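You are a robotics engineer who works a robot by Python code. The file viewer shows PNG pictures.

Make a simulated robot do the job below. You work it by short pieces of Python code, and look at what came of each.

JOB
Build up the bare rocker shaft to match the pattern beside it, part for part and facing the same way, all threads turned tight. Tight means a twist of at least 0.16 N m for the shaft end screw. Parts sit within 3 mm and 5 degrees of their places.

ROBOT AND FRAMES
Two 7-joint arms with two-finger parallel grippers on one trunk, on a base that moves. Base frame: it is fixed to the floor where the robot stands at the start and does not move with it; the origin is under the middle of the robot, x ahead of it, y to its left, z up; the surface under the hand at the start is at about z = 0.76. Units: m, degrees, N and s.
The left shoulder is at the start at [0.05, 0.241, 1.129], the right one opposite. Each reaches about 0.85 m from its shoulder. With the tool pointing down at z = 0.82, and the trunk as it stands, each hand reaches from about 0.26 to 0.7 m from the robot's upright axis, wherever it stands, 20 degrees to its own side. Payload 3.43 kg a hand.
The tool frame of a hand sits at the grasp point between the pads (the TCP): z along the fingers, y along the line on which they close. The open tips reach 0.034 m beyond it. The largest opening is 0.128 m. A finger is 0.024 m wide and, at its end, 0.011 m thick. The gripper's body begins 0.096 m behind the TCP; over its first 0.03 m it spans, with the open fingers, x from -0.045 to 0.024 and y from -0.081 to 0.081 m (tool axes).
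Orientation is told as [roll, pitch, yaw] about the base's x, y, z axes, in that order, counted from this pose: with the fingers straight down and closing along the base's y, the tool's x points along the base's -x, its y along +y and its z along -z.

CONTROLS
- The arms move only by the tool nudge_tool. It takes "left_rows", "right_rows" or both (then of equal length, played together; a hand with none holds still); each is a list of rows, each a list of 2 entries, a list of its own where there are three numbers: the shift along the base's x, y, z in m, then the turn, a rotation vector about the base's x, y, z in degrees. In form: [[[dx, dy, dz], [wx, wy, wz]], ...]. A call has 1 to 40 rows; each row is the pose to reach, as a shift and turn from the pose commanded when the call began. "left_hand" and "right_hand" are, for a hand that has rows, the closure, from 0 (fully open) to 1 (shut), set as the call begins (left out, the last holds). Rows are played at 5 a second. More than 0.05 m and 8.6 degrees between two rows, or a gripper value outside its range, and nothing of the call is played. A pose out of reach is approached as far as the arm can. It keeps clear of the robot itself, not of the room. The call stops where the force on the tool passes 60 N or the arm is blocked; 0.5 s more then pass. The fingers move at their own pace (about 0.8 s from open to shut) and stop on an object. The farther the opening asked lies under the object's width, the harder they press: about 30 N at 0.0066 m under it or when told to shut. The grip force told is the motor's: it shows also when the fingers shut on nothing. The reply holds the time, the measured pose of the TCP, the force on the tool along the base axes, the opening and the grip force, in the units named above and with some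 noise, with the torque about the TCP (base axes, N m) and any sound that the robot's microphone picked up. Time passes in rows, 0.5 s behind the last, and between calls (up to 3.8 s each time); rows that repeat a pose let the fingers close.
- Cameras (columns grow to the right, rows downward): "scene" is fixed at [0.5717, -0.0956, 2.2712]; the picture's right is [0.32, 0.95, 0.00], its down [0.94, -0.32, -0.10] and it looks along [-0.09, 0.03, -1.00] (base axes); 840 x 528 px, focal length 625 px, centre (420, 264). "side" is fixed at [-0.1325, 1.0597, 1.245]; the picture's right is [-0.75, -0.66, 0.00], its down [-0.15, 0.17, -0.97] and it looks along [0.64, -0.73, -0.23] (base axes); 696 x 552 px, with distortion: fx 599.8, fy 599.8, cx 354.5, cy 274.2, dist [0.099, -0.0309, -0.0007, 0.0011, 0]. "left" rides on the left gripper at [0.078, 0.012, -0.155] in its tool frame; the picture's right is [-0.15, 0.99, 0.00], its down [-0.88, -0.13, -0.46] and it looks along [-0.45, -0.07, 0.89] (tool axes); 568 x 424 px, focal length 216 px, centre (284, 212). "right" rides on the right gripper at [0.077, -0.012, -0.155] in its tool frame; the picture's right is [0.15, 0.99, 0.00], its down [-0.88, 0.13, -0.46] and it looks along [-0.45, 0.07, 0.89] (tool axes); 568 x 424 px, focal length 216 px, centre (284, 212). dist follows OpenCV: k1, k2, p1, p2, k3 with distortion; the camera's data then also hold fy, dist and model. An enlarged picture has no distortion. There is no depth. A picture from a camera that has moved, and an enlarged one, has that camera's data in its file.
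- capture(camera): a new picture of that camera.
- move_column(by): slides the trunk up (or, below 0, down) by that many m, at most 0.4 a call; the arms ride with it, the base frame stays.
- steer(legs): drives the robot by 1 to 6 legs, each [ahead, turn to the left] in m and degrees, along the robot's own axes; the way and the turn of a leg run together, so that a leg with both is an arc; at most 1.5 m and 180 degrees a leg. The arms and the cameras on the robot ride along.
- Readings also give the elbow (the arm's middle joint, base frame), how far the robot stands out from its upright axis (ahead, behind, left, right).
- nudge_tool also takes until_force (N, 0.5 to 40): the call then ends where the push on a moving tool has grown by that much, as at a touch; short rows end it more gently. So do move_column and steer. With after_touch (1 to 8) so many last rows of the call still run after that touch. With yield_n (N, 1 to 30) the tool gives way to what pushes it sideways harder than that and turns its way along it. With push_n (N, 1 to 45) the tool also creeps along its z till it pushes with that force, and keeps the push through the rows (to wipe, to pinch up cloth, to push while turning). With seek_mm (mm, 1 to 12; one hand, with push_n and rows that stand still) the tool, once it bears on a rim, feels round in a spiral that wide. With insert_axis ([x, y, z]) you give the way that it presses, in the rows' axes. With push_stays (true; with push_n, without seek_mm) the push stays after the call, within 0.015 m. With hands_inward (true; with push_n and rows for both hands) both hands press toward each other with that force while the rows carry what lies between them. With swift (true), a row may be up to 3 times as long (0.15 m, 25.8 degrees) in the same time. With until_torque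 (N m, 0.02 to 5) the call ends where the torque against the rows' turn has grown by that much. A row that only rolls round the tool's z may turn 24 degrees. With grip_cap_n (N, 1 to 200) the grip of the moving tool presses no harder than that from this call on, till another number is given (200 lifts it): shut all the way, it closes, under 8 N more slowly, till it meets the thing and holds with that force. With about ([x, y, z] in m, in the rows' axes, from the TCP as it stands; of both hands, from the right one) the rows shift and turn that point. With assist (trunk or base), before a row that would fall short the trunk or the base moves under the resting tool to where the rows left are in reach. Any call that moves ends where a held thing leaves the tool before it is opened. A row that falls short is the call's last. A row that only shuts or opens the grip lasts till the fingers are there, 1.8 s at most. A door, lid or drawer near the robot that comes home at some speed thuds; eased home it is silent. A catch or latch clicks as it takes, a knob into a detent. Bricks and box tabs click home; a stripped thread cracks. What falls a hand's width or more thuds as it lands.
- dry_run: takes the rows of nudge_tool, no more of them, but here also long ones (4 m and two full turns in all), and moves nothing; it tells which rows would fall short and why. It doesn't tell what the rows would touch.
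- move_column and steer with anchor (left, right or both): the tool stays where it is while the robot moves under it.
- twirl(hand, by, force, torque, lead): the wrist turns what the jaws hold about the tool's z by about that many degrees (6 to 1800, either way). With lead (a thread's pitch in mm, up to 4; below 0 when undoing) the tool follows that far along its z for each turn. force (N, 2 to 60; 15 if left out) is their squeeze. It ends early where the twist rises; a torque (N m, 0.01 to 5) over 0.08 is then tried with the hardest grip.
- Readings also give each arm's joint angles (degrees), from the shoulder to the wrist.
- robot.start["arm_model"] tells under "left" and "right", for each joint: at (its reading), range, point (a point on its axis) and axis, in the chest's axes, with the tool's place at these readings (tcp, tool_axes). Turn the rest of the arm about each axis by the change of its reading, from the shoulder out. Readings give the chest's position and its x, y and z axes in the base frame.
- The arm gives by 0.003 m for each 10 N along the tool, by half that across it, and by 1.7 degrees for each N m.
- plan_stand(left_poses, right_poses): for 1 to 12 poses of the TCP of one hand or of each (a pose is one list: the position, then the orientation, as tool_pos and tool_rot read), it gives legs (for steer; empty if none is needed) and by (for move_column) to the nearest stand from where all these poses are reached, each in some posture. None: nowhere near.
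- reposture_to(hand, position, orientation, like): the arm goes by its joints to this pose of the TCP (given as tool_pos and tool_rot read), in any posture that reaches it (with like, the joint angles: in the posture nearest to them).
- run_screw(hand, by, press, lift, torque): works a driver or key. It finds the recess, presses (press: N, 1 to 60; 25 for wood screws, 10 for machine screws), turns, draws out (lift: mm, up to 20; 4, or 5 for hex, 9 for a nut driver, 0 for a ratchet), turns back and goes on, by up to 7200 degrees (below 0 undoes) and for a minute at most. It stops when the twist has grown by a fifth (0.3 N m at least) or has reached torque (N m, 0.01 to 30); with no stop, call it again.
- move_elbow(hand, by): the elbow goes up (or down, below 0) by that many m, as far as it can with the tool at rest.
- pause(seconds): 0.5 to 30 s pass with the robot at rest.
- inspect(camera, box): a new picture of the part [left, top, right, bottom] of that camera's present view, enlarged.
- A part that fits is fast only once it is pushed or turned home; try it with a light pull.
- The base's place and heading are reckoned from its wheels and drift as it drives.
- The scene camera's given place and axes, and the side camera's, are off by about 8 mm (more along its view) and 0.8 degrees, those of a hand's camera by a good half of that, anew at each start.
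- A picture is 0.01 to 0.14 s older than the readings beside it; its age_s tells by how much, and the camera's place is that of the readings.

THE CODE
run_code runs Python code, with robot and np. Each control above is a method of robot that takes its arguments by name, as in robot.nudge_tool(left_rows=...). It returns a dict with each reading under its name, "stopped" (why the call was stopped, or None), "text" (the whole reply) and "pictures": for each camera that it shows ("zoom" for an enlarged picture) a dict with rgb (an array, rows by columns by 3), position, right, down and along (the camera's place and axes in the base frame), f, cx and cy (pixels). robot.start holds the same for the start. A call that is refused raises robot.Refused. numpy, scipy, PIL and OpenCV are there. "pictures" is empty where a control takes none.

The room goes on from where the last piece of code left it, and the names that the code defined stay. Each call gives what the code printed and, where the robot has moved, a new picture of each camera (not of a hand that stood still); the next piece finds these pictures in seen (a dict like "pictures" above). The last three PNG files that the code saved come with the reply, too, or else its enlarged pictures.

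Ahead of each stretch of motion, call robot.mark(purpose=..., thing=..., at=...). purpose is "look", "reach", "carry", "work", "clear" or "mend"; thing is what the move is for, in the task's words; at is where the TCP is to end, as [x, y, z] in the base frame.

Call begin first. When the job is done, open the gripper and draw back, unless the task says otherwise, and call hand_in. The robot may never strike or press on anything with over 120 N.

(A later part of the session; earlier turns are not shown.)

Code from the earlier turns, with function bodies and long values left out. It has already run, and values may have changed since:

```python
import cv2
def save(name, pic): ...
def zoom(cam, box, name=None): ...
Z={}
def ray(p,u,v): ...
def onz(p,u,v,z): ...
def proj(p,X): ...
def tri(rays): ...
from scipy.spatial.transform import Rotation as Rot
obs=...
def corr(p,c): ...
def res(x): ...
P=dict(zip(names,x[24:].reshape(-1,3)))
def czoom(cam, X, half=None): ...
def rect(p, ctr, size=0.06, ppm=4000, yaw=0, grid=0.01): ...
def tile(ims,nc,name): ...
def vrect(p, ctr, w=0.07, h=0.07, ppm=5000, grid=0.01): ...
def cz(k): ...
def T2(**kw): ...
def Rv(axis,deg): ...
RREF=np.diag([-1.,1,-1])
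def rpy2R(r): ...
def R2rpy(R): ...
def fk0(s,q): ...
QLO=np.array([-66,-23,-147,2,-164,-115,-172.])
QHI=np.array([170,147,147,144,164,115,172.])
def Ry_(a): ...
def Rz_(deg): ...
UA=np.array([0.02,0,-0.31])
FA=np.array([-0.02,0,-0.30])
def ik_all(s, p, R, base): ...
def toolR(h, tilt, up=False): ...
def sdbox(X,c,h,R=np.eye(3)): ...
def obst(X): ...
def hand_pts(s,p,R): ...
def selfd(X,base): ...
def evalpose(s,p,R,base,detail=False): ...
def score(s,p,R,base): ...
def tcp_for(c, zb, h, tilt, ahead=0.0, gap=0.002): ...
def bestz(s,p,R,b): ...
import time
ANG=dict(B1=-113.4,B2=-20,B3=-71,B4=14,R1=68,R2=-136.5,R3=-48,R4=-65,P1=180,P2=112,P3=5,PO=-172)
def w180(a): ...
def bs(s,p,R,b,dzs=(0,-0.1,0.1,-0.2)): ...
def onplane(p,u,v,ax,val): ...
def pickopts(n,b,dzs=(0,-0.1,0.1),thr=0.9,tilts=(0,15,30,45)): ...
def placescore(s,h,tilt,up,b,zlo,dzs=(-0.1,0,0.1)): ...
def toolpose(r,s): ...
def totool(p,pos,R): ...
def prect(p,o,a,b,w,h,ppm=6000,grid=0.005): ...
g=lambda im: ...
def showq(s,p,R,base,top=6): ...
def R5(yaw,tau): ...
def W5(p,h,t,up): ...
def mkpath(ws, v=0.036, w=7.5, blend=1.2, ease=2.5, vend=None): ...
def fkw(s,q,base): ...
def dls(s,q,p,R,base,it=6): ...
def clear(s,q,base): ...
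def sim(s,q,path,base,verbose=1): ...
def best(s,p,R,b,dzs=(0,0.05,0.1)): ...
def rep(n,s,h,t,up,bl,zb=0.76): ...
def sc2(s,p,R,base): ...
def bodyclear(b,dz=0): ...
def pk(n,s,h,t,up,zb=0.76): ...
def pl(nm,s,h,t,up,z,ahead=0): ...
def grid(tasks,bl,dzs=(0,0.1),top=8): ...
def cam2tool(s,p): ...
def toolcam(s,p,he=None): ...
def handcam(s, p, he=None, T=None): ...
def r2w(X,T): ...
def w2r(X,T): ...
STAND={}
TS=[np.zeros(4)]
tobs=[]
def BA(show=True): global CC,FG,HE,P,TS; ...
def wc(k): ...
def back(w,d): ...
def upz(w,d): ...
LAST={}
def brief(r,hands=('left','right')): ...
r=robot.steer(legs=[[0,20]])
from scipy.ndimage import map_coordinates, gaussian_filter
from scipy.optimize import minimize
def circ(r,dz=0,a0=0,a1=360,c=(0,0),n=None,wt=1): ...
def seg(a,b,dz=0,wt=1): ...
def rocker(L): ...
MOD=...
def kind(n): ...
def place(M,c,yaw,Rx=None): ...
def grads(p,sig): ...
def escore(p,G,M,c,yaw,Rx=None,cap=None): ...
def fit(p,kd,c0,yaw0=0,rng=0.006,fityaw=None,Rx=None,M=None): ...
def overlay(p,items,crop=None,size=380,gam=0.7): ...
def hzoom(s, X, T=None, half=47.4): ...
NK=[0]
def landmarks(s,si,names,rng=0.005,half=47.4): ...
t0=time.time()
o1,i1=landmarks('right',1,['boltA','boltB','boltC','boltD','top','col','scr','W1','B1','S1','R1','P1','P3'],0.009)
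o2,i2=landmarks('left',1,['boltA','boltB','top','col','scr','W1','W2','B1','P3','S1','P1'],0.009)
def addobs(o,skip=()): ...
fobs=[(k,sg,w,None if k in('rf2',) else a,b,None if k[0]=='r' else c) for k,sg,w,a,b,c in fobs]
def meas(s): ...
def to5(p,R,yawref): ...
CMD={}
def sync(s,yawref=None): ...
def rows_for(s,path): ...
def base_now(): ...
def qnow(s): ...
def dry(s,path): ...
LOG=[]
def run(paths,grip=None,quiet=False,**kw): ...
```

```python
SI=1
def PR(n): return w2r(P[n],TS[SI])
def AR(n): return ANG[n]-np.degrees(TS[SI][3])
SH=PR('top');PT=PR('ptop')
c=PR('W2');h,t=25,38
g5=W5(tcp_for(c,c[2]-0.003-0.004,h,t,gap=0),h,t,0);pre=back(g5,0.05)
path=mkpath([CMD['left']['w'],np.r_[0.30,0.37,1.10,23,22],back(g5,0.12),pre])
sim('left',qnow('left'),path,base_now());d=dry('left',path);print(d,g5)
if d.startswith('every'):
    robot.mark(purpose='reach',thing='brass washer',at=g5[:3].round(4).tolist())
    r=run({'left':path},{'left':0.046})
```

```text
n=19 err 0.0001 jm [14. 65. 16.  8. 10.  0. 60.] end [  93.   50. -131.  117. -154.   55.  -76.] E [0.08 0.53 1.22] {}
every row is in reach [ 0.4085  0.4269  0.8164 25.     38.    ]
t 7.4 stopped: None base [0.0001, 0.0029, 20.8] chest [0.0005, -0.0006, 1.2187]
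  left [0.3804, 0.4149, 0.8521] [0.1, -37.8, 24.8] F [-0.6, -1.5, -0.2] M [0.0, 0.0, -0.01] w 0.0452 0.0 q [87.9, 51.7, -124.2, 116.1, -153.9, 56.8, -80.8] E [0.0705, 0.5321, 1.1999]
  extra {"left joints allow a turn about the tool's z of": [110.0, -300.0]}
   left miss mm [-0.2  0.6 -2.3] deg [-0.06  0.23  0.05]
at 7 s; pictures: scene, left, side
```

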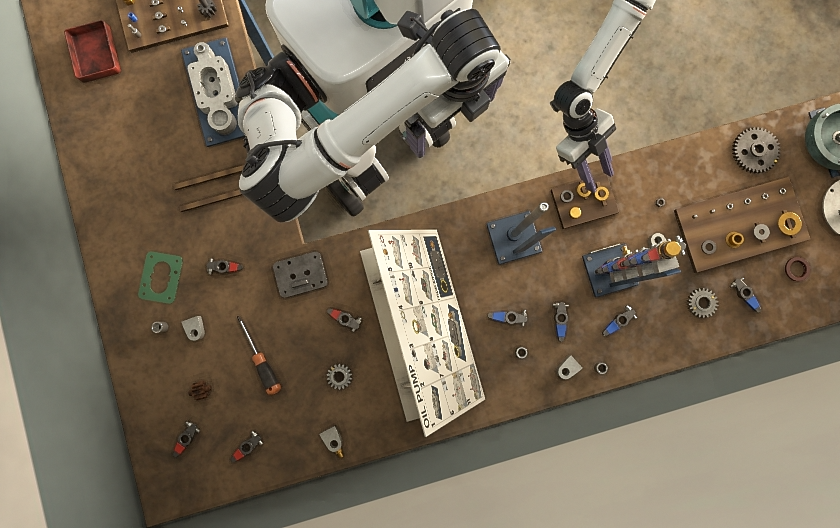

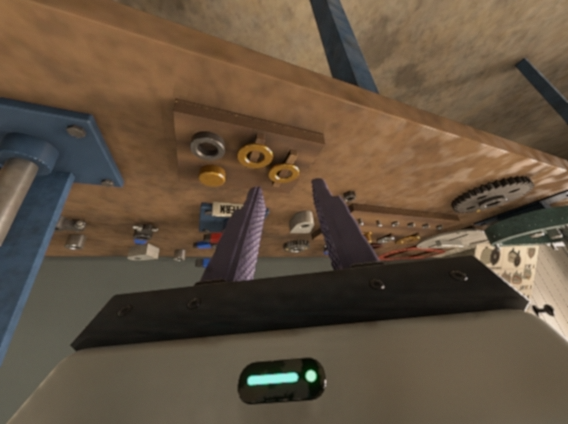

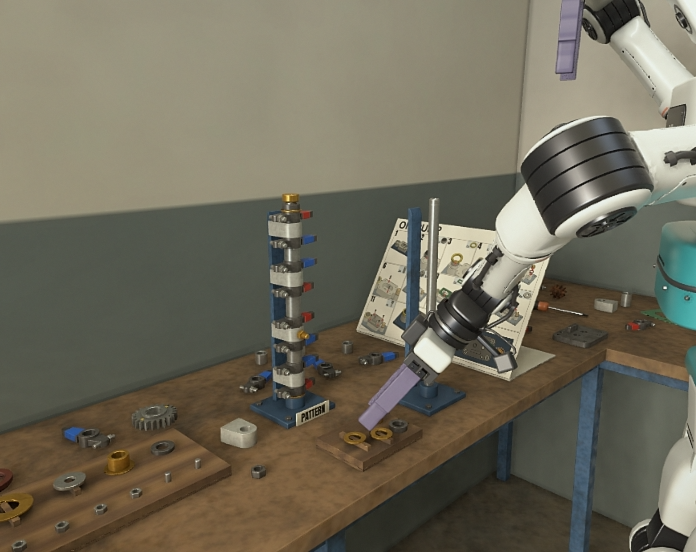

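```python
o1,i1=landmarks('left',1,['W1','W2','col','scr','boltB','P3'],0.006)
tL=meas('left')
tip=r2w(tL[0]+tL[1]@[0,0.02,0.025],TS[1])
ps=czoom('side',tip);Z['s#1']=zoom('side',[325,380,441,472])
Z['t#1']=zoom('scene',[530,130,670,218])
Z['lf3']=zoom('left',[236,150,331,221])
tile(i1,6,'a.png');tile([g(Z['s#1']['rgb']),g(Z['lf3']['rgb'])],2,'b.png');save('c.png',Z['t#1'])
for k in('s#1','t#1'):
    for xl in([0.012,0.0226,0.034],[-0.012,0.0226,0.034],[0.012,-0.0226,0.034],[-0.012,-0.0226,0.034]): print(k,xl,proj(wc(k),r2w(tL[0]+tL[1]@xl,TS[1])).round(1))
for xl in([0.0117,0.0235,0.0339],[-0.0117,0.0235,0.0339],[0.0117,-0.0235,0.0339],[-0.0117,-0.0235,0.0339]): print(proj(toolcam('left',Z['lf3']),xl).round(1))
```

```text
W1 [ 0.4 -1.3  0. ] yaw 0.0 score 0.53
W2 [-0.3 -2.   0. ] yaw 0.0 score 0.52
col [ 1.6 -1.   0. ] yaw 0.0 score 0.50
scr [ 0.1 -0.4  0. ] yaw 0.0 score 0.40
boltB [ 2.1 -0.4  0. ] yaw 0.0 score 0.55
P3 [-2.6 -3.2  0. ] yaw 7.0 score 0.82
s#1 [0.012, 0.0226, 0.034] [274.2 293.4]
s#1 [-0.012, 0.0226, 0.034] [199.6 227.5]
s#1 [0.012, -0.0226, 0.034] [319.9 210.9]
s#1 [-0.012, -0.0226, 0.034] [248.7 148.3]
t#1 [0.012, 0.0226, 0.034] [438.6 268.2]
t#1 [-0.012, 0.0226, 0.034] [484.7 293.7]
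t#1 [0.012, -0.0226, 0.034] [357.9 346.4]
t#1 [-0.012, -0.0226, 0.034] [403.2 372.8]
[451. 174.]
[464.4 313. ]
[147.3 217.3]
[175.7 352. ]
at 7 s; pictures: a.png, b.png, c.png
```

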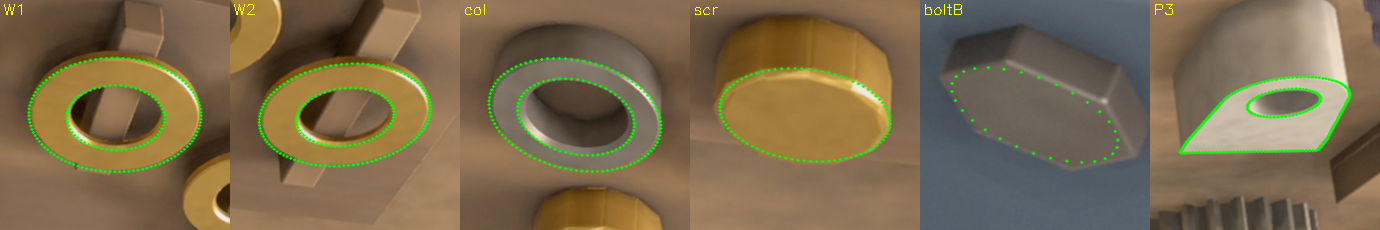

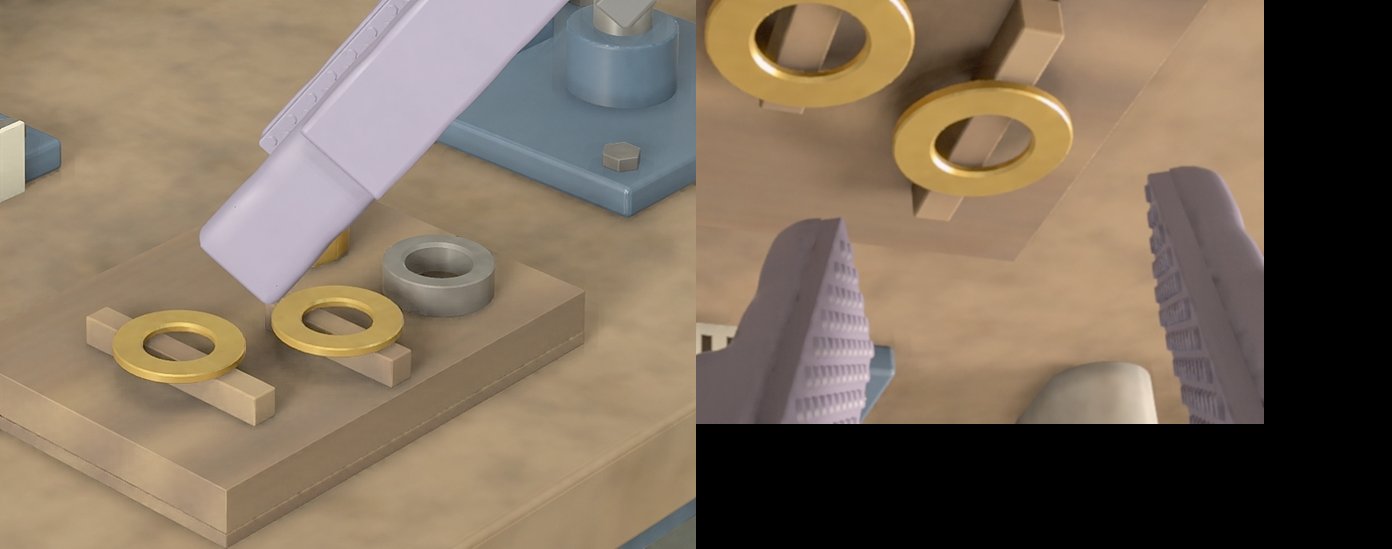

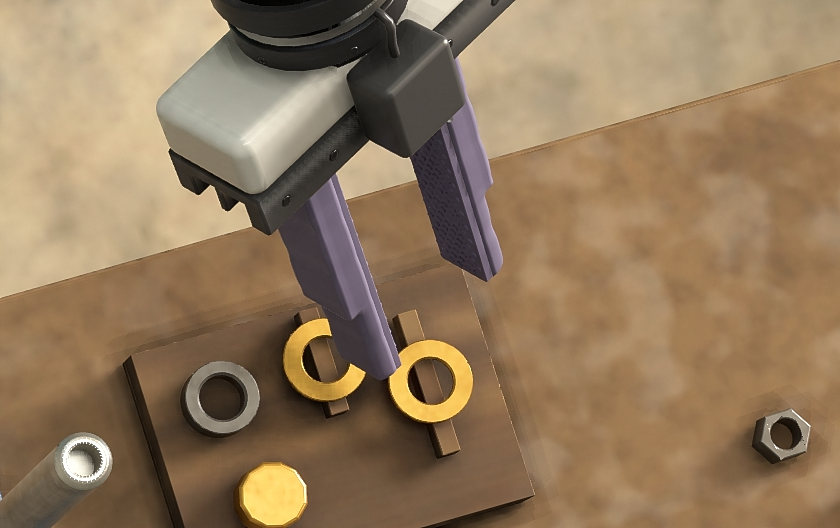

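```python
addobs(o1)
tobs+= [('t#1',1,tL,[0.0117,0.0236,0.034],(443,258)),('t#1',1,tL,[-0.0117,0.0236,0.034],(486,281)),('t#1',1,tL,[-0.0117,-0.0236,0.034],(400,369)),
        ('s#1',1,tL,[0,0.0335,0.033],(234,275)),('s#1',1,tL,[-0.0115,0.040,-0.0105],(303,131)),('s#1',1,tL,[0.0115,0.040,-0.0105],(375,203))]
fobs+=[('lf3',-1,0.0452,(147,219),(178,346),None),('lf3',1,0.0452,(451,174),None,None)]
BA()
print(PR('W2'),PR('top'),PR('boltB'))
```

```text
[('scr', 'rf2', [1.7, 0.2]), ('B3', 's6', [-0.7, 2.3]), ('S2', 's6', [0.8, 1.8]), ('top', 'l#16', [2.9, -0.3]), ('R1', 's5', [2.6, 0.6]), ('lf2', [0.7, 0.9, 0.5, -4.8, -0.9]), ('rf1', [0.6, 1.8, 0.6, -2.4]), ('lf3', [0.6, -0.9, -2.0, 4.9]), ('tool', 't#1', [-2.1, 0.2]), ('tool', 't#1', [-0.2, 2.0]), ('tool', 't#1', [0.9, -3.2]), ('tool', 's#1', [1.9, 0.1]), ('tool', 's#1', [-1.4, 6.0]), ('tool', 's#1', [1.1, -0.8])]
t [-0.2995 -2.6943 -8.1075] [ 0.3558 -0.2381 -0.3013]
s [ 7.4992 -1.9619 -1.8065] [ 0.0406  0.1829 -0.2356]
left [-0.8232 -3.3149  1.0631] [0.1032 0.1361 0.2068]
right [1.2529 2.0035 3.085 ] [-0.0756  0.0557  0.272 ]
F [11.5407 34.0222  0.8402] T [[0.73, -4.49, -1.4, -0.25]]
sd top [0.4727 0.4546 0.6186] he [0.1915 0.1174 0.5099 0.5738 0.5401 0.8737 0.3266 0.2155 0.5571 0.7288 0.8005 0.9618]
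{'top': [0.4467, 0.1952, 1.1283], 'W2': [0.4238, 0.4267, 0.7856], 'B1': [0.6318, 0.1218, 0.7768], 'R1': [0.292, -0.4891, 0.777]}
[0.4221 0.4311 0.787 ] [0.446  0.1997 1.1297] [0.4152 0.2444 0.7741]
at 7 s; pictures: none, as the robot has not moved
```

```python
def miss(s):
    p,R=meas(s);w=CMD[s]['w'];return to5(p,R,w[3])-w
print(miss('left'))
SH=PR('top');PT=PR('ptop')
c=PR('W2');h,t=25,38
g5=W5(tcp_for(c,c[2]-0.003-0.004,h,t,gap=0),h,t,0);print(g5)
m=miss('left')
r=run({'left':mkpath([CMD['left']['w'],g5-m],v=0.018)})
print(to5(*meas('left'),25)-g5)
Z['s#2']=zoom('side',[305,385,421,477]);Z['lf4']=zoom('left',[236,150,331,231])
tile([g(Z['s#2']['rgb']),g(Z['lf4']['rgb'])],2,'a.png')
```

```text
[-0.0002  0.0006 -0.0023  0.0526 -0.2347]
[ 0.4117  0.4262  0.8141 25.     38.    ]
t 8.9 stopped: None base [0.0001, 0.0029, 20.8] chest [0.0006, -0.0006, 1.2187]
  left [0.413, 0.4261, 0.8153] [0.1, -37.8, 24.8] F [-0.6, 0.1, 0.5] M [-0.03, -0.03, -0.01] w 0.0452 0.1 q [82.8, 46.0, -123.2, 104.4, -154.7, 50.9, -80.5] E [0.0956, 0.5204, 1.1788]
  extra {"left joints allow a turn about the tool's z of": [110.0, -300.0]}
   left miss mm [ 0.8 -0.3 -0. ] deg [-0.2   0.36  0.08]
[ 0.001  -0.0009  0.0022  0.0262 -0.1782]
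at 9 s; pictures: scene, left, side, a.png
```

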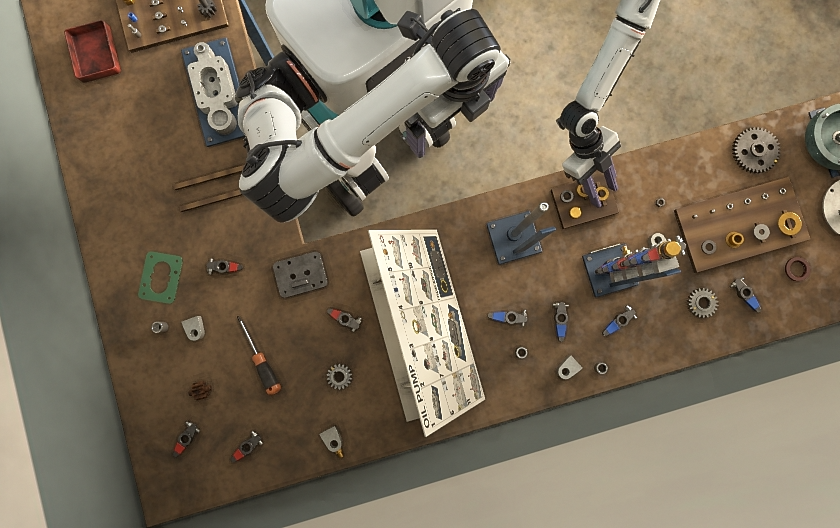

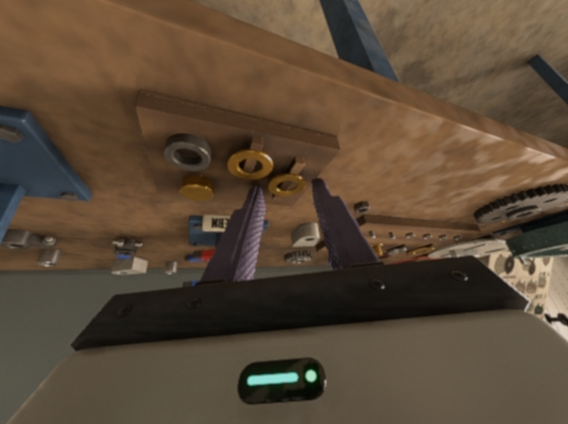

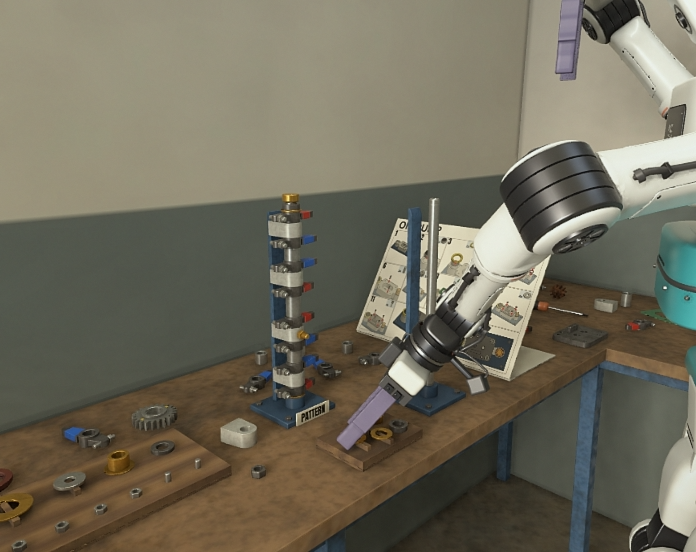

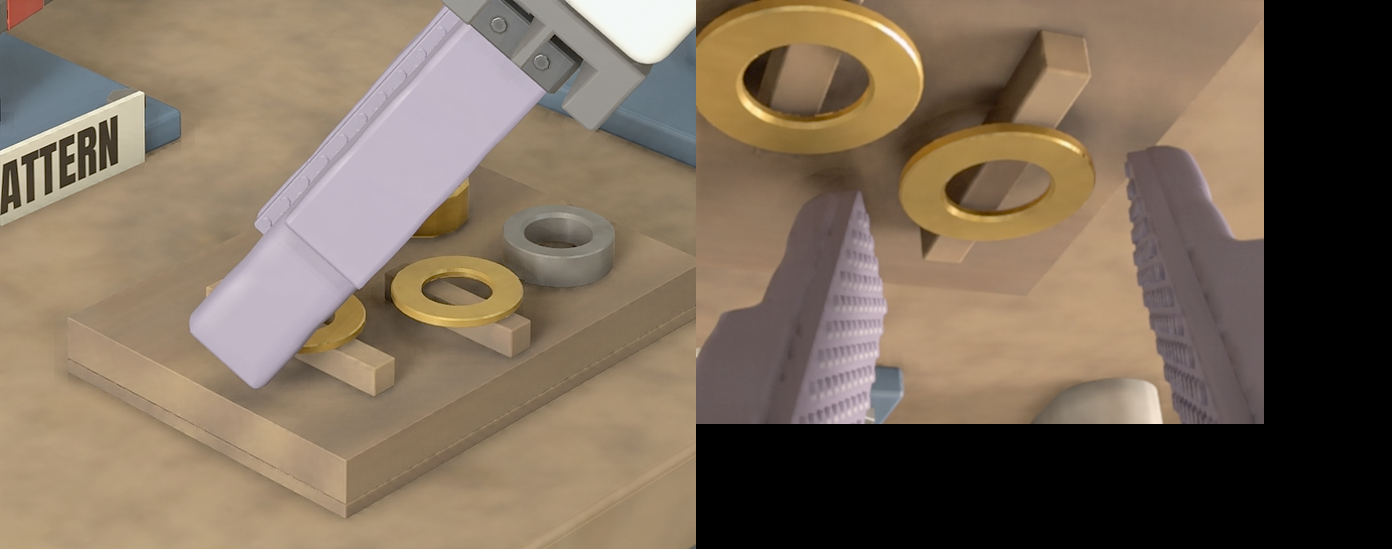

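```python
def hold(s,n=2): return np.repeat(CMD[s]['w'][None],n,0)
r=run({'left':np.array([g5-[0.0005,0,0.0003,0,0]])})
r=run({'left':hold('left',3)},{'left':0.0},grip_cap_n=20)
tg=meas('left');print(to5(*tg,25)-g5)
Z['lf5']=zoom('left',[236,150,331,231])
p=handcam('left',Z['lf5']);cf,_,sc=fit(p,'W',PR('W2'));print(cf-PR('W2'),sc)
tile([overlay(p,[('W',cf,0)],size=500),g(zoom('side',[305,385,421,477])['rgb'])],2,'a.png')
```

```text
t 9.4 stopped: None base [0.0001, 0.0029, 20.8] chest [0.0005, -0.0006, 1.2187]
  left [0.413, 0.4282, 0.8122] [0.1, -37.8, 25.0] F [-1.1, 0.9, -1.0] M [0.02, -0.04, -0.02] w 0.0452 0.1 q [82.6, 46.1, -123.3, 104.2, -155.1, 50.7, -80.3] E [0.0959, 0.5217, 1.1808]
  extra {"left joints allow a turn about the tool's z of": [110.0, -300.0]}
   left miss mm [0.8 0.6 0.1] deg [-0.03  0.16  0.12]
t 11.0 stopped: None base [0.0001, 0.0029, 20.8] chest [0.0005, -0.0007, 1.2187]
  left [0.4129, 0.4283, 0.8121] [0.1, -37.8, 25.0] F [0.2, -0.2, 0.7] M [-0.04, -0.02, 0.02] w 0.0323 16.9 q [82.5, 46.2, -123.3, 104.2, -155.1, 50.6, -80.3] E [0.0959, 0.5217, 1.1808]
  extra {"left joints allow a turn about the tool's z of": [110.0, -300.0]}
   left miss mm [0.7 0.7 0.1] deg [-0.03  0.17  0.12]
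[ 0.0002  0.0007 -0.0002  0.1207 -0.1679]
[0.0003 0.0008 0.    ] 0.42735332421487904
at 11 s; pictures: scene, left, side, a.png
```

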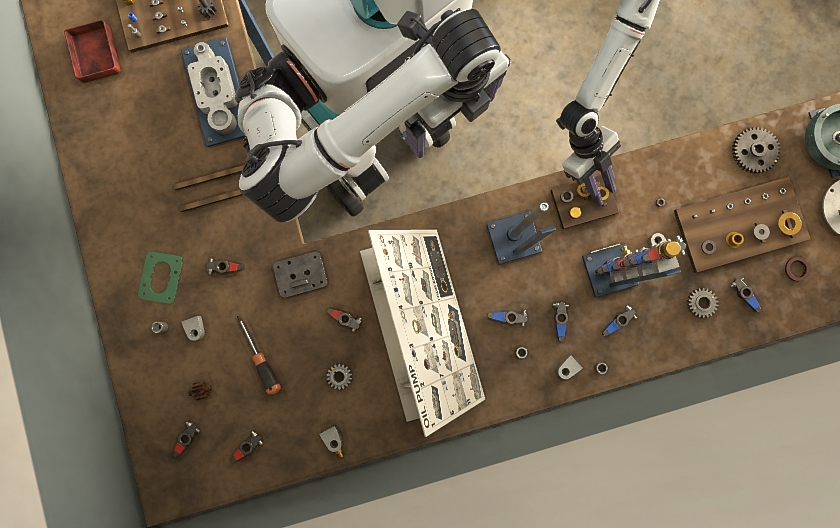

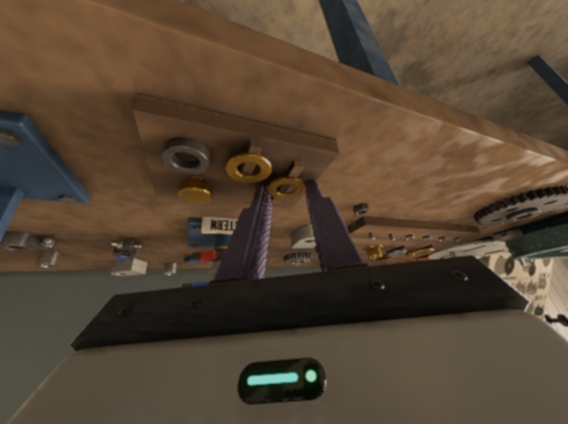

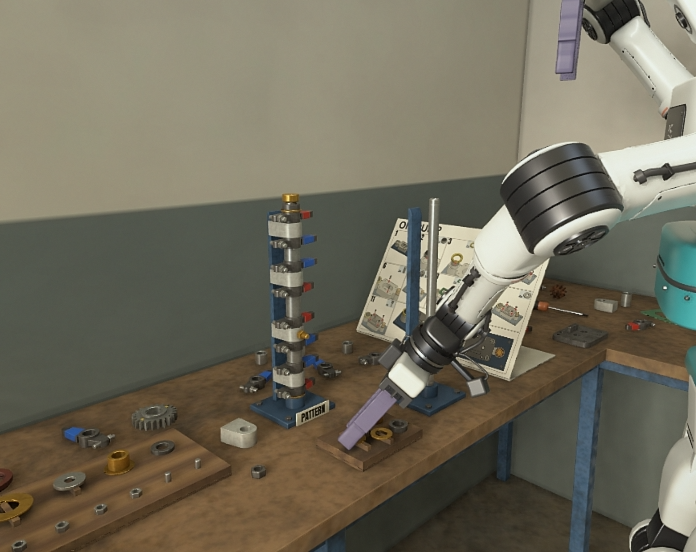

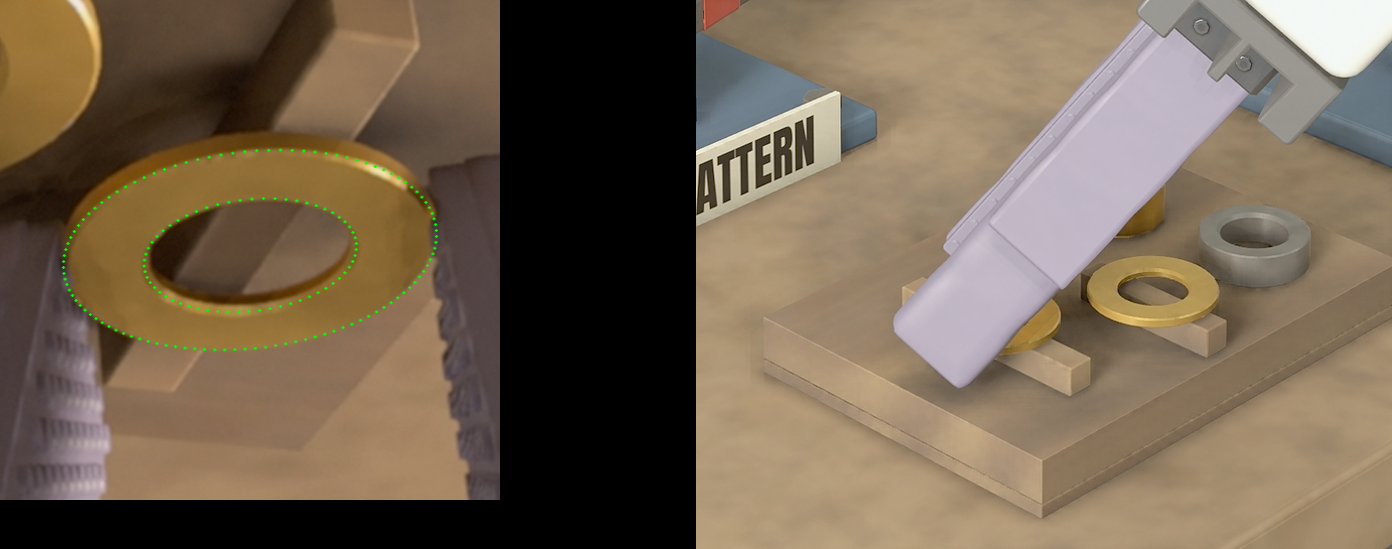

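```python
HELD={}
def sethold(s,kd,c,yaw,hgt,tool=None):
    p,R=tool or meas(s);HELD[s]=dict(kind=kd,cl=R.T@(c-p),Rl=R.T@Rz_(yaw),h=hgt,tau=to5(p,R,0)[4],dyaw=w180(to5(p,R,0)[3]-yaw))
def pose_for(s,c,yaw):
    H=HELD[s];R=R5(yaw,H['tau']);return np.r_[np.array(c)-R@H['cl'],yaw,H['tau']]
sethold('left','W',cf,0,0.003,tg);print(HELD['left'])
# faster forward kinematics for searching
def fkf(s,q,base):
    sg=1 if s=='left' else -1;a=np.radians(q);c=np.cos(a);n=np.sin(a)
    RY=lambda i:np.array([[c[i],0,-n[i]],[0,1,0],[n[i],0,c[i]]]);RZ=lambda i:np.array([[c[i],-sg*n[i],0],[sg*n[i],c[i],0],[0,0,1]])
    R0=Rz_(base[2]);S=R0@np.array([0.05,0.2411*sg,0])+np.array([base[0],base[1],base[3]])
    R1=R0@RY(0);R2=R1@np.array([[1,0,0],[0,c[1],-sg*n[1]],[0,sg*n[1],c[1]]]);R3=R2@RZ(2);E=S+R3@UA;R4=R3@RY(3);W=E+R4@FA
    R5_=R4@RZ(4);R6=R5_@RY(5);R7=R6@RZ(6)
    return W-0.236*R7[:,2],R7@RREF,np.array([S,S,S,E,W,W,W]),np.array([-R0[:,1],sg*R1[:,0],sg*R2[:,2],-R3[:,1],sg*R4[:,2],-R5_[:,1],sg*R6[:,2]])
print(fkf('right',qnow('right'),base_now())[0],fkw('right',qnow('right'),base_now())[0]);fkw=fkf
def rv(R):
    v=np.array([R[2,1]-R[1,2],R[0,2]-R[2,0],R[1,0]-R[0,1]])/2;s=np.linalg.norm(v);return v*(np.arctan2(s,(np.trace(R)-1)/2)/s if s>1e-9 else 1)
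def dls(s,q,p,R,base,it=6):
    q=q.copy()
    for k in range(it+1):
        pc,Rc,pts,axs=fkf(s,q,base);e=np.r_[p-pc,0.3*rv(R@Rc.T)]
        if np.abs(e).max()<5e-4 or k==it: break
        d=pc-pts;J=np.r_[(axs[:,[1,2,0]]*d[:,[2,0,1]]-axs[:,[2,0,1]]*d[:,[1,2,0]]).T,0.3*axs.T];free=np.ones(7,bool)
        for _ in range(4):
            Jf=J*free;dq=np.degrees(Jf.T@np.linalg.solve(Jf@Jf.T+1e-4*np.eye(6),e))
            bad=free&(((q>=QHI-1e-6)&(dq>0))|((q<=QLO+1e-6)&(dq<0)))
            if not bad.any(): break
            free&=~bad
        q=np.clip(q+dq*min(1,10/np.abs(dq).max()),QLO,QHI)
    return q,np.linalg.norm(e)
def postures(s,w,base,step=3):
    e=evalpose(s,w[:3],R5(w[3],w[4]),base)
    if e is None: print('none');return
    print({k:round(float(v),3) for k,v in e['Dh'].items() if v<0.06})
    ok=np.where((e['Q'][:,1]<100)&(e['jm']>3)&(e['da']>0.01)&(e['ds']>0))[0]
    for i in ok[::step]: print('  ',e['Q'][i].round(0),e['E'][i].round(2),'jm %.0f da %.3f ds %.3f'%(e['jm'][i],e['da'][i],e['ds'][i]))
b=base_now()
postures('right',W5(tcp_for(PR('R1'),0.76,158,38),158,38,0),b)
postures('right',W5(tcp_for(SH,1.145,-2.5,38),-2.5,38,0),b)
postures('right',W5(tcp_for(SH,0.793,-2.5,38),-2.5,38,0),b,1)
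```

```text
{'kind': 'W', 'cl': array([ 0.0074, -0.    ,  0.0284]), 'Rl': array([[-0.7153, -0.3349, -0.6133],
       [-0.4245,  0.9054,  0.0007],
       [ 0.5551,  0.2609, -0.7898]]), 'h': 0.003, 'tau': np.float64(37.83209956533907), 'dyaw': np.float64(25.120663544352055)}
[0.2993 0.0595 1.355 ] [0.2993 0.0595 1.355 ]
{}
   [  92.   46.  143.   74. -152.  -64.  141.] [ 0.41 -0.35  1.21] jm 4 da 0.167 ds 0.184
   [  84.   39.  137.   74. -137.  -69.  133.] [ 0.42 -0.32  1.18] jm 10 da 0.167 ds 0.173
   [  76.   33.  129.   74. -123.  -76.  127.] [ 0.42 -0.29  1.15] jm 18 da 0.148 ds 0.162
   [  68.   28.  121.   74. -111.  -84.  122.] [ 0.42 -0.27  1.11] jm 26 da 0.111 ds 0.151
   [ 59.  24. 113.  74. -99. -93. 120.] [ 0.4  -0.26  1.07] jm 22 da 0.083 ds 0.138
   [  50.   21.  104.   74.  -87. -102.  120.] [ 0.38 -0.25  1.03] jm 13 da 0.072 ds 0.127
   [  41.   20.   95.   74.  -74. -111.  121.] [ 0.35 -0.26  1.  ] jm 4 da 0.079 ds 0.118
   [ -37.   62.   23.   74.   82. -105. -165.] [ 0.17 -0.49  1.1 ] jm 7 da 0.167 ds 0.203
   [ -45.   71.   18.   74.   94.  -96. -165.] [ 0.18 -0.5   1.14] jm 7 da 0.167 ds 0.213
   [ -55.   79.   16.   74.  106.  -87. -167.] [ 0.21 -0.51  1.17] jm 5 da 0.167 ds 0.219
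   [ 90.  43. 141.  74.  33.  65. -42.] [ 0.41 -0.34  1.2 ] jm 6 da 0.167 ds 0.180
   [ 82.  37. 134.  74.  48.  71. -50.] [ 0.42 -0.31  1.17] jm 13 da 0.167 ds 0.170
   [ 74.  31. 127.  74.  61.  78. -55.] [ 0.42 -0.29  1.14] jm 20 da 0.136 ds 0.158
   [ 65.  26. 118.  74.  73.  87. -59.] [ 0.41 -0.27  1.1 ] jm 28 da 0.101 ds 0.146
   [ 56.  23. 110.  74.  85.  96. -60.] [ 0.39 -0.26  1.06] jm 19 da 0.077 ds 0.135
   [ 47.  20. 101.  74.  97. 105. -60.] [ 0.37 -0.25  1.02] jm 10 da 0.072 ds 0.124
   [ -32.   57.   27.   74. -106.  111.   13.] [ 0.16 -0.48  1.07] jm 4 da 0.167 ds 0.195
   [-40.  65.  22.  74. -94. 102.  15.] [ 0.17 -0.5   1.11] jm 13 da 0.167 ds 0.207
   [-48.  73.  17.  74. -82.  93.  15.] [ 0.19 -0.51  1.15] jm 18 da 0.167 ds 0.215
   [-60.  82.  17.  74. -70.  84.  12.] [ 0.22 -0.5   1.18] jm 6 da 0.167 ds 0.221
   [-33.  94. -26.  74. -53.  74.   6.] [ 0.26 -0.49  1.22] jm 33 da 0.167 ds 0.222
{}
   [ 110.   -3.  -83.   88.   74. -110.  107.] [ 0.39 -0.07  1.33] jm 5 da 0.210 ds 0.070
   [ 121.   -3.  -94.   88.   85. -100.  109.] [ 0.37 -0.08  1.37] jm 15 da 0.221 ds 0.064
   [ 131.   -4. -104.   88.   96.  -90.  109.] [ 0.34 -0.09  1.42] jm 19 da 0.224 ds 0.057
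   [ 140.   -8. -114.   88.  107.  -79.  107.] [ 0.3  -0.08  1.45] jm 15 da 0.224 ds 0.048
   [ 149.  -13. -124.   88.  119.  -70.  103.] [ 0.25 -0.07  1.47] jm 10 da 0.224 ds 0.038
   [ 158.  -19. -133.   88.  132.  -61.   96.] [ 0.21 -0.06  1.48] jm 4 da 0.224 ds 0.027
   [117.  -2. -90.  88. -98. 104. -71.] [ 0.38 -0.08  1.36] jm 11 da 0.217 ds 0.067
   [ 127.   -3. -101.   88.  -88.   93.  -71.] [ 0.35 -0.09  1.4 ] jm 20 da 0.224 ds 0.060
   [ 137.   -6. -111.   88.  -77.   83.  -72.] [ 0.31 -0.08  1.44] jm 17 da 0.224 ds 0.051
   [ 147.  -11. -121.   88.  -65.   73.  -76.] [ 0.27 -0.08  1.46] jm 12 da 0.224 ds 0.041
   [ 155.  -17. -130.   88.  -53.   64.  -81.] [ 0.22 -0.06  1.48] jm 6 da 0.224 ds 0.031
{'shaft': 0.026}
   [  31.   -9.  -62.   82.  -15. -100.   81.] [ 0.26 -0.09  0.96] jm 14 da 0.053 ds 0.007
   [  34.   -8.  -65.   82.  -11. -101.   84.] [ 0.28 -0.09  0.97] jm 14 da 0.038 ds 0.014
   [  37.   -6.  -69.   82.   -6. -101.   87.] [ 0.29 -0.09  0.98] jm 14 da 0.024 ds 0.022
   [  40.   -5.  -72.   82.   -2. -101.   91.] [ 0.3  -0.09  0.99] jm 14 da 0.011 ds 0.028
   [  65.   -4. -101.   82.   32.  -94.  116.] [ 0.38 -0.07  1.09] jm 19 da 0.023 ds 0.063
   [  68.   -5. -105.   82.   36.  -92.  119.] [ 0.38 -0.07  1.1 ] jm 18 da 0.038 ds 0.064
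   [  72.   -6. -109.   82.   40.  -90.  122.] [ 0.39 -0.06  1.12] jm 17 da 0.053 ds 0.064
   [  75.   -7. -112.   82.   44.  -88.  124.] [ 0.39 -0.05  1.13] jm 16 da 0.069 ds 0.064
   [  78.   -8. -116.   82.   47.  -86.  126.] [ 0.39 -0.05  1.14] jm 15 da 0.077 ds 0.063
   [  80.  -10. -119.   82.   51.  -83.  129.] [ 0.39 -0.04  1.16] jm 13 da 0.077 ds 0.062
   [  83.  -11. -122.   82.   54.  -81.  131.] [ 0.38 -0.03  1.17] jm 12 da 0.077 ds 0.060
   [  86.  -13. -126.   82.   58.  -78.  133.] [ 0.38 -0.02  1.19] jm 10 da 0.078 ds 0.057
   [  89.  -15. -129.   82.   61.  -75.  134.] [ 0.38 -0.02  1.2 ] jm 8 da 0.078 ds 0.053
   [  91.  -17. -132.   82.   64.  -72.  136.] [ 0.37 -0.01  1.21] jm 6 da 0.079 ds 0.049
   [  94.  -19. -135.   82.   67.  -69.  137.] [0.36 0.   1.22] jm 4 da 0.080 ds 0.044
   [  65.   -4. -101.   82. -148.   94.  -64.] [ 0.38 -0.07  1.09] jm 16 da 0.023 ds 0.063
   [  68.   -5. -105.   82. -144.   92.  -61.] [ 0.38 -0.07  1.1 ] jm 18 da 0.038 ds 0.064
   [  72.   -6. -109.   82. -140.   90.  -58.] [ 0.39 -0.06  1.12] jm 17 da 0.053 ds 0.064
   [  75.   -7. -112.   82. -136.   88.  -56.] [ 0.39 -0.05  1.13] jm 16 da 0.069 ds 0.064
   [  78.   -8. -116.   82. -133.   86.  -54.] [ 0.39 -0.05  1.14] jm 15 da 0.077 ds 0.063
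   [  80.  -10. -119.   82. -129.   83.  -51.] [ 0.39 -0.04  1.16] jm 13 da 0.077 ds 0.062
   [  83.  -11. -122.   82. -126.   81.  -49.] [ 0.38 -0.03  1.17] jm 12 da 0.077 ds 0.060
   [  86.  -13. -126.   82. -122.   78.  -47.] [ 0.38 -0.02  1.19] jm 10 da 0.078 ds 0.057
   [  89.  -15. -129.   82. -119.   75.  -46.] [ 0.38 -0.02  1.2 ] jm 8 da 0.078 ds 0.053
   [  91.  -17. -132.   82. -116.   72.  -44.] [ 0.37 -0.01  1.21] jm 6 da 0.079 ds 0.049
   [  94.  -19. -135.   82. -113.   69.  -43.] [0.36 0.   1.22] jm 4 da 0.080 ds 0.044
at 11 s; pictures: none, as the robot has not moved
```

```python
def postures(s,w,base,step=3,pos=True):
    e=evalpose(s,w[:3],R5(w[3],w[4]),base)
    if e is None: print('none');return
    print({k:round(float(v),3) for k,v in e['Dh'].items() if v<0.06})
    ok=np.where((e['Q'][:,1]<100)&(e['jm']>3)&(e['da']>0.01)&(e['ds']>0)&((e['Q'][:,5]>0)|(not pos)))[0]
    for i in ok[::step]: print('  ',e['Q'][i].round(0),e['E'][i].round(2),'jm %.0f da %.3f ds %.3f'%(e['jm'][i],e['da'][i],e['ds'][i]))
for hp,t,up in((87.5,35,0),(77.5,35,0),(77.5,42,1)):
    print(hp,t,up);postures('right',W5(tcp_for(SH,0.793,hp,t),hp,t,up),b,1,False)
for up,t in((0,35),(1,42)):
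  for dh in(0,-10):
    g=W5(tcp_for(PR('R2'),0.76,43.5+dh,t),43.5+dh,t,up)
    if up: g[3]-=360
    print('R2',up,dh)
    q,_,_=sim('right',qnow('right'),mkpath([CMD['right']['w'],np.r_[0.42,-0.27,1.2,g[3],g[4]*0.5],back(g,0.15)+[0,0,0.03,0,0],back(g,0.05),g]),b)
    top=W5(tcp_for(SH,1.145,87.5+dh,t),87.5+dh,t,up);bot=W5(tcp_for(SH,0.793,87.5+dh,t),87.5+dh,t,up)
    if up: top[3]-=360;bot[3]-=360
    q,_,_=sim('right',q,mkpath([g,upz(g,0.06),np.r_[0.48,-0.24,1.10,g[3],g[4]],np.r_[0.45,-0.05,1.2,top[3],top[4]],upz(top,0.02),top]),b)
    q,_,_=sim('right',q,mkpath([top,bot]),b)
```

```text
87.5 35 0
{'shaft': 0.017, 'post': 0.025, 'board': 0.043}
   [ 18.  -6. -19.  93.  25. -86. -42.] [ 0.22 -0.13  0.93] jm 17 da 0.011 ds 0.012
   [  78.   25. -111.   93.   70.  -31.   10.] [ 0.44 -0.22  1.15] jm 36 da 0.020 ds 0.136
   [  82.   24. -116.   93.   71.  -27.   13.] [ 0.44 -0.21  1.17] jm 31 da 0.031 ds 0.135
   [  85.   22. -120.   93.   72.  -24.   16.] [ 0.44 -0.2   1.18] jm 27 da 0.041 ds 0.133
   [  88.   20. -125.   93.   73.  -20.   18.] [ 0.44 -0.19  1.2 ] jm 22 da 0.051 ds 0.130
   [  91.   18. -130.   93.   73.  -17.   22.] [ 0.44 -0.18  1.21] jm 17 da 0.058 ds 0.126
   [  94.   16. -134.   93.   73.  -13.   26.] [ 0.44 -0.17  1.23] jm 13 da 0.065 ds 0.121
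   [  97.   13. -138.   93.   70.  -10.   32.] [ 0.44 -0.15  1.24] jm 9 da 0.072 ds 0.116
   [  99.   10. -142.   93.   63.   -6.   42.] [ 0.43 -0.14  1.25] jm 5 da 0.079 ds 0.110
   [  18.   -6.  -19.   93. -155.   86.  138.] [ 0.22 -0.13  0.93] jm 9 da 0.011 ds 0.012
   [  82.   24. -116.   93. -109.   27. -167.] [ 0.44 -0.21  1.17] jm 5 da 0.031 ds 0.135
   [  85.   22. -120.   93. -108.   24. -164.] [ 0.44 -0.2   1.18] jm 8 da 0.041 ds 0.133
   [  88.   20. -125.   93. -107.   20. -162.] [ 0.44 -0.19  1.2 ] jm 10 da 0.051 ds 0.130
   [  91.   18. -130.   93. -107.   17. -158.] [ 0.44 -0.18  1.21] jm 14 da 0.058 ds 0.126
   [  94.   16. -134.   93. -107.   13. -154.] [ 0.44 -0.17  1.23] jm 13 da 0.065 ds 0.121
   [  97.   13. -138.   93. -110.   10. -148.] [ 0.44 -0.15  1.24] jm 9 da 0.072 ds 0.116
   [  99.   10. -142.   93. -117.    6. -138.] [ 0.43 -0.14  1.25] jm 5 da 0.079 ds 0.110
77.5 35 0
{'shaft': 0.016, 'post': 0.031, 'board': 0.043}
   [ 15.  -6. -22.  97.  19. -83. -31.] [ 0.21 -0.14  0.93] jm 17 da 0.021 ds 0.008
   [ 16.  -2. -26.  97.  22. -81. -27.] [ 0.22 -0.15  0.93] jm 21 da 0.015 ds 0.023
   [  75.   26. -107.   97.   53.  -37.   32.] [ 0.43 -0.22  1.14] jm 40 da 0.011 ds 0.136
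   [  78.   24. -112.   97.   53.  -34.   36.] [ 0.44 -0.21  1.15] jm 35 da 0.022 ds 0.135
   [  82.   23. -117.   97.   53.  -31.   40.] [ 0.44 -0.2   1.17] jm 30 da 0.032 ds 0.133
   [  86.   21. -121.   97.   52.  -28.   45.] [ 0.44 -0.19  1.19] jm 26 da 0.043 ds 0.131
   [  89.   19. -126.   97.   51.  -25.   50.] [ 0.44 -0.18  1.2 ] jm 21 da 0.054 ds 0.127
   [  92.   17. -130.   97.   48.  -22.   56.] [ 0.44 -0.17  1.22] jm 17 da 0.062 ds 0.123
   [  95.   14. -134.   97.   45.  -19.   63.] [ 0.44 -0.16  1.23] jm 13 da 0.069 ds 0.118
   [  97.   12. -138.   97.   39.  -17.   73.] [ 0.44 -0.15  1.24] jm 9 da 0.076 ds 0.113
   [ 100.    9. -142.   97.   32.  -15.   84.] [ 0.43 -0.13  1.25] jm 5 da 0.080 ds 0.107
   [  15.   -6.  -22.   97. -161.   83.  149.] [ 0.21 -0.14  0.93] jm 3 da 0.021 ds 0.008
   [  16.   -2.  -26.   97. -158.   81.  153.] [ 0.22 -0.15  0.93] jm 6 da 0.015 ds 0.023
   [  75.   26. -107.   97. -127.   37. -148.] [ 0.43 -0.22  1.14] jm 24 da 0.011 ds 0.136
   [  78.   24. -112.   97. -127.   34. -144.] [ 0.44 -0.21  1.15] jm 28 da 0.022 ds 0.135
   [  82.   23. -117.   97. -127.   31. -140.] [ 0.44 -0.2   1.17] jm 30 da 0.032 ds 0.133
   [  86.   21. -121.   97. -128.   28. -135.] [ 0.44 -0.19  1.19] jm 26 da 0.043 ds 0.131
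   [  89.   19. -126.   97. -129.   25. -130.] [ 0.44 -0.18  1.2 ] jm 21 da 0.054 ds 0.127
   [  92.   17. -130.   97. -132.   22. -124.] [ 0.44 -0.17  1.22] jm 17 da 0.062 ds 0.123
   [  95.   14. -134.   97. -135.   19. -117.] [ 0.44 -0.16  1.23] jm 13 da 0.069 ds 0.118
   [  97.   12. -138.   97. -141.   17. -107.] [ 0.44 -0.15  1.24] jm 9 da 0.076 ds 0.113
   [ 100.    9. -142.   97. -148.   15.  -96.] [ 0.43 -0.13  1.25] jm 5 da 0.080 ds 0.107
77.5 42 1
{'shaft': 0.021, 'post': 0.043}
   [  80.   26. -118.   99.   36.  -25. -127.] [ 0.44 -0.22  1.16] jm 29 da 0.011 ds 0.140
   [  83.   25. -123.   99.   32.  -23. -119.] [ 0.44 -0.21  1.17] jm 24 da 0.019 ds 0.137
   [  87.   22. -128.   99.   26.  -21. -110.] [ 0.44 -0.2   1.19] jm 19 da 0.026 ds 0.134
   [  90.   20. -132.   99.   20.  -20. -100.] [ 0.44 -0.19  1.2 ] jm 15 da 0.034 ds 0.130
   [  93.   17. -136.   99.   12.  -19.  -89.] [ 0.44 -0.18  1.22] jm 11 da 0.041 ds 0.125
   [  95.   15. -140.   99.    4.  -18.  -76.] [ 0.44 -0.16  1.23] jm 7 da 0.049 ds 0.120
   [  80.   26. -118.   99. -144.   25.   53.] [ 0.44 -0.22  1.16] jm 20 da 0.011 ds 0.140
   [  83.   25. -123.   99. -148.   23.   61.] [ 0.44 -0.21  1.17] jm 16 da 0.019 ds 0.137
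   [  87.   22. -128.   99. -154.   21.   70.] [ 0.44 -0.2   1.19] jm 10 da 0.026 ds 0.134
   [  90.   20. -132.   99. -160.   20.   80.] [ 0.44 -0.19  1.2 ] jm 4 da 0.034 ds 0.130
R2 0 0
 n=26 err 0.0642 jm [ 2. 12. 18.  4. 38.  0.  0.] end [  24.   90.  -72.  110. -126.   12. -160.] E [ 0.25 -0.49  1.2 ] {'f_board': (0.048, 25)}
 n=25 err 0.0515 jm [ 0. 22.  7.  9. 39.  0.  0.] end [  91.   24.  -62.   98.  -90.   83. -172.] E [ 0.44 -0.21  1.23] {'f_board': (0.04, 5)}
 n=13 err 0.0039 jm [77. 48. 42. 39. 53. 33.  0.] end [  74.   26. -105.   93. -111.   34. -172.] E [ 0.43 -0.22  1.14] {'a_board': (0.009, 12), 'h_shaft': (0.017, 8), 'h_post': (0.025, 6), 'h_board': (0.043, 12)}
R2 0 -10
 n=26 err 0.0103 jm [31. 18. 41.  3.  6.  0.  0.] end [  57.   89. -106.  114. -158.   19. -120.] E [ 0.26 -0.49  1.2 ] {'f_board': (0.045, 25)}
 n=25 err 0.0014 jm [85. 35. 41.  8.  8. 17.  0.] end [  84.   20.  -53.  101. -102.   92. -161.] E [ 0.44 -0.19  1.2 ] {'f_board': (0.04, 5)}
 n=13 err 0.0007 jm [86. 43. 74. 35. 31. 23.  2.] end [  48.   26.  -73.   97. -133.   56. -170.] E [ 0.38 -0.24  1.03] {'a_board': (-0.045, 12), 'h_shaft': (0.016, 10), 'h_post': (0.031, 10), 'h_board': (0.043, 12)}
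R2 1 0
 n=36 err 0.0405 jm [15.  0.  0.  9. 54.  0. 74.] end [ 148.  147. -147.  109. -108.   62.  -45.] E [ 0.08 -0.42  0.99] {}
 n=25 err 0.0361 jm [  0.   0.   0.  10.  50.  25. 128.] end [ 140.   25. -128.  103.  -34.   32.  -20.] E [ 0.36 -0.25  1.43] {'f_board': (0.043, 5)}
 n=13 err 0.0005 jm [ 30.  34.   0.  35. 118.  84. 139.] end [  99.   11. -147.   95.  -43.   -9.  -33.] E [ 0.44 -0.15  1.25] {'h_shaft': (0.022, 11), 'h_post': (0.037, 9)}
R2 1 -10
 n=38 err 0.0514 jm [12.  0.  0.  2. 44.  0. 74.] end [ 144.  147. -147.  114. -114.   56.  -32.] E [ 0.07 -0.42  1.  ] {}
 n=25 err 0.0470 jm [  0.   0.   0.   5.  40.  25. 142.] end [ 144.   24. -129.  108.  -47.   28.    4.] E [ 0.34 -0.25  1.45] {'f_board': (0.04, 5)}
 n=13 err 0.0054 jm [ 27.  33.   0.  30. 108.  88. 114.] end [  99.   10. -146.  100.   -9.  -18.  -58.] E [ 0.43 -0.14  1.25] {'h_shaft': (0.021, 10), 'h_post': (0.043, 10)}
at 11 s; pictures: none, as the robot has not moved
```

```python
import os;print(os.cpu_count())
OTHER={}
def armpts(s,q,base):
    p,R,pts,axs=fkf(s,q,base);S,E,W=pts[1],pts[3],pts[5];t=np.linspace(0,1,6)[:,None]
    Hp,Hr=hand_pts(s,p,R);F=p+np.array([[0,y,z] for y in(-FW[s],FW[s]) for z in(0.024,-0.02,-0.06)])@R.T
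    return np.r_[E+(W-E)*t,S+(E-S)*np.array([[0.55],[0.8]]),Hp,F],np.r_[np.full(8,0.055),Hr,np.full(6,0.016)]
FW={'left':0.03,'right':0.03}
def margins(s,Q,base,other=None):
    L=[armpts(s,q,base) for q in Q];X=np.array([a for a,b in L]);r=L[0][1]
    O=obst(X);D={}
    for k,v in O.items():
        v=v-r;D['a_'+k]=v[:,:8].min(1);D['h_'+k]=v[:,8:-6].min(1);D['f_'+k]=v[:,-6:].min(1)
    v=selfd(X,base)-r;D['a_self']=v[:,:8].min(1)+0.005;D['h_self']=v[:,8:].min(1)
    if other is not None:
        Y,ry=other;D['other']=(np.linalg.norm(X[:,:,None]-Y[None,None],axis=-1)-r[None,:,None]-ry).min((1,2))
    return D
def track(s,q,path,base):
    Q=[];E=[]
    for w in path:
        q,e=dls(s,q,w[:3],R5(w[3],w[4]),base);Q.append(q);E.append(e)
    return np.array(Q),np.array(E)
WANT=dict(a=0.06,h=0.04,f=0.045,o=0.06)
def legcost(s,q,path,base,free,other=None,q_ok=None):
    # free: mask of rows in transit (fingers must keep clear there)
    Q,E=track(s,q,path,base);D=margins(s,Q,base,other);c=len(path)*0.05+(np.maximum(E-0.001,0)*300).sum()
    jm=np.minimum(Q-QLO,QHI-Q);jm[:,3]=np.minimum(jm[:,3],Q[:,3]-12);c+=((np.maximum(14-jm,0)/14)**2).sum()*0.35
    dq=np.abs(np.diff(np.r_[q[None],Q],axis=0));c+=(np.maximum(dq-16,0)/8).sum()*0.3+dq.sum()/600
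    for k,v in D.items():
        want=WANT[k[0]] if 'self' not in k else 0.045
        if k[0]=='f' or k in('h_shaft','h_post'): v=v[free]
        c+=((np.maximum(want-v,0)/0.02)**2).sum()*0.5
    return c,Q,E,D
def report(s,q,path,base,other=None):
    Q,E=track(s,q,path,base);D=margins(s,Q,base,other);jm=np.minimum(Q-QLO,QHI-Q).min(0)
    print(' n=%d err %.4f jm'%(len(path),E.max()),jm.round(0),'dq %.0f'%np.abs(np.diff(np.r_[q[None],Q],axis=0)).max(),'end',Q[-1].round(0),'E',fkf(s,Q[-1],base)[2][3].round(2),{k:(round(float(v.min()),3),int(v.argmin())) for k,v in D.items() if v.min()<0.045})
    return Q[-1]
def optimize(s,q,head,vias,tail,base,after=None,other=None,iters=260,seed=0,near=0.075):
    # head/tail: fixed waypoints; vias are tuned; after: further fixed rows to judge the end posture by
    rg=np.random.default_rng(seed);vias=np.array(vias,float)
    def f(V):
        p=mkpath(list(head)+list(V)+list(tail));n=len(p)
        free=(np.linalg.norm(p[:,:3]-head[0][:3],axis=1)>near)&(np.linalg.norm(p[:,:3]-tail[-1][:3],axis=1)>near)
        if after is not None: p=np.r_[p,after];free=np.r_[free,np.zeros(len(after),bool)]
        return legcost(s,q,p,base,free,other)[0]+max(n-40,0)*0.5
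    bc=f(vias);sg=np.array([0.05,0.05,0.05,25,12])
    for i in range(iters):
        k=(1-i/iters)**1.5+0.12;V=vias+rg.normal(size=vias.shape)*sg*k*(rg.random(vias.shape)<0.5);c=f(V)
        if c<bc: bc,vias=c,V
    return mkpath(list(head)+list(vias)+list(tail)),vias,bc
t0=time.time();FW['right']=0.06
g=W5(tcp_for(PR('R1'),0.76,158,38),158,38,0);g[3]=-202;w0=CMD['right']['w']
pa,V,c=optimize('right',qnow('right'),[w0],[[0.45,-0.1,1.25,-50,0],[0.45,-0.42,1.05,-140,15]],[back(g,0.09),back(g,0.05)],b,after=g[None]);print(c,V,time.time()-t0)
q=report('right',qnow('right'),np.r_[pa,g[None]],b)
top=W5(tcp_for(SH,1.145,-2.5,38),-2.5,38,0);bot=W5(tcp_for(SH,0.793,-2.5,38),-2.5,38,0)
pb,V,c=optimize('right',q,[g,upz(g,0.04)],[[0.42,-0.42,1.05,-140,25],[0.48,-0.1,1.2,-50,30]],[upz(top,0.03),top],b,after=mkpath([top,bot]));print(c,V)
q=report('right',q,pb,b);q=report('right',q,mkpath([top,bot]),b)
```

```text
2
3.7743429471128884 [[   0.3174   -0.1403    1.119   -39.0608  -33.2364]
 [   0.6063   -0.4351    1.0203 -152.4056    1.6667]] 16.99397897720337
 n=38 err 0.0009 jm [31. 40.  9. 17. 75.  0. 75.] dq 10 end [  86.   92. -138.   74.  -61.   78.   10.] E [ 0.24 -0.5   1.2 ] {'f_board': (0.043, 12), 'f_table': (0.001, 37)}
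3.8800204261184987 [[   0.419    -0.283     0.938  -139.1237   18.5181]
 [   0.6771   -0.1851    1.1265  -59.2527    1.7967]]
 n=37 err 0.0004 jm [48. 20. 11. 27. 70. 11. 89.] dq 11 end [121.  -3. -94.  88. -94. 100. -71.] E [ 0.37 -0.08  1.38] {'f_shaft': (0.04, 33), 'h_board': (0.043, 11), 'f_table': (0.007, 0)}
 n=13 err 0.0006 jm [ 49.  10.  21.  50.  42.  16. 102.] dq 4 end [  86.  -13. -126.   82. -122.   78.  -47.] E [ 0.38 -0.02  1.19] {'h_shaft': (0.026, 7), 'f_shaft': (0.035, 11), 'f_post': (0.04, 3), 'f_table': (0.034, 12)}
at 11 s; pictures: none, as the robot has not moved
```

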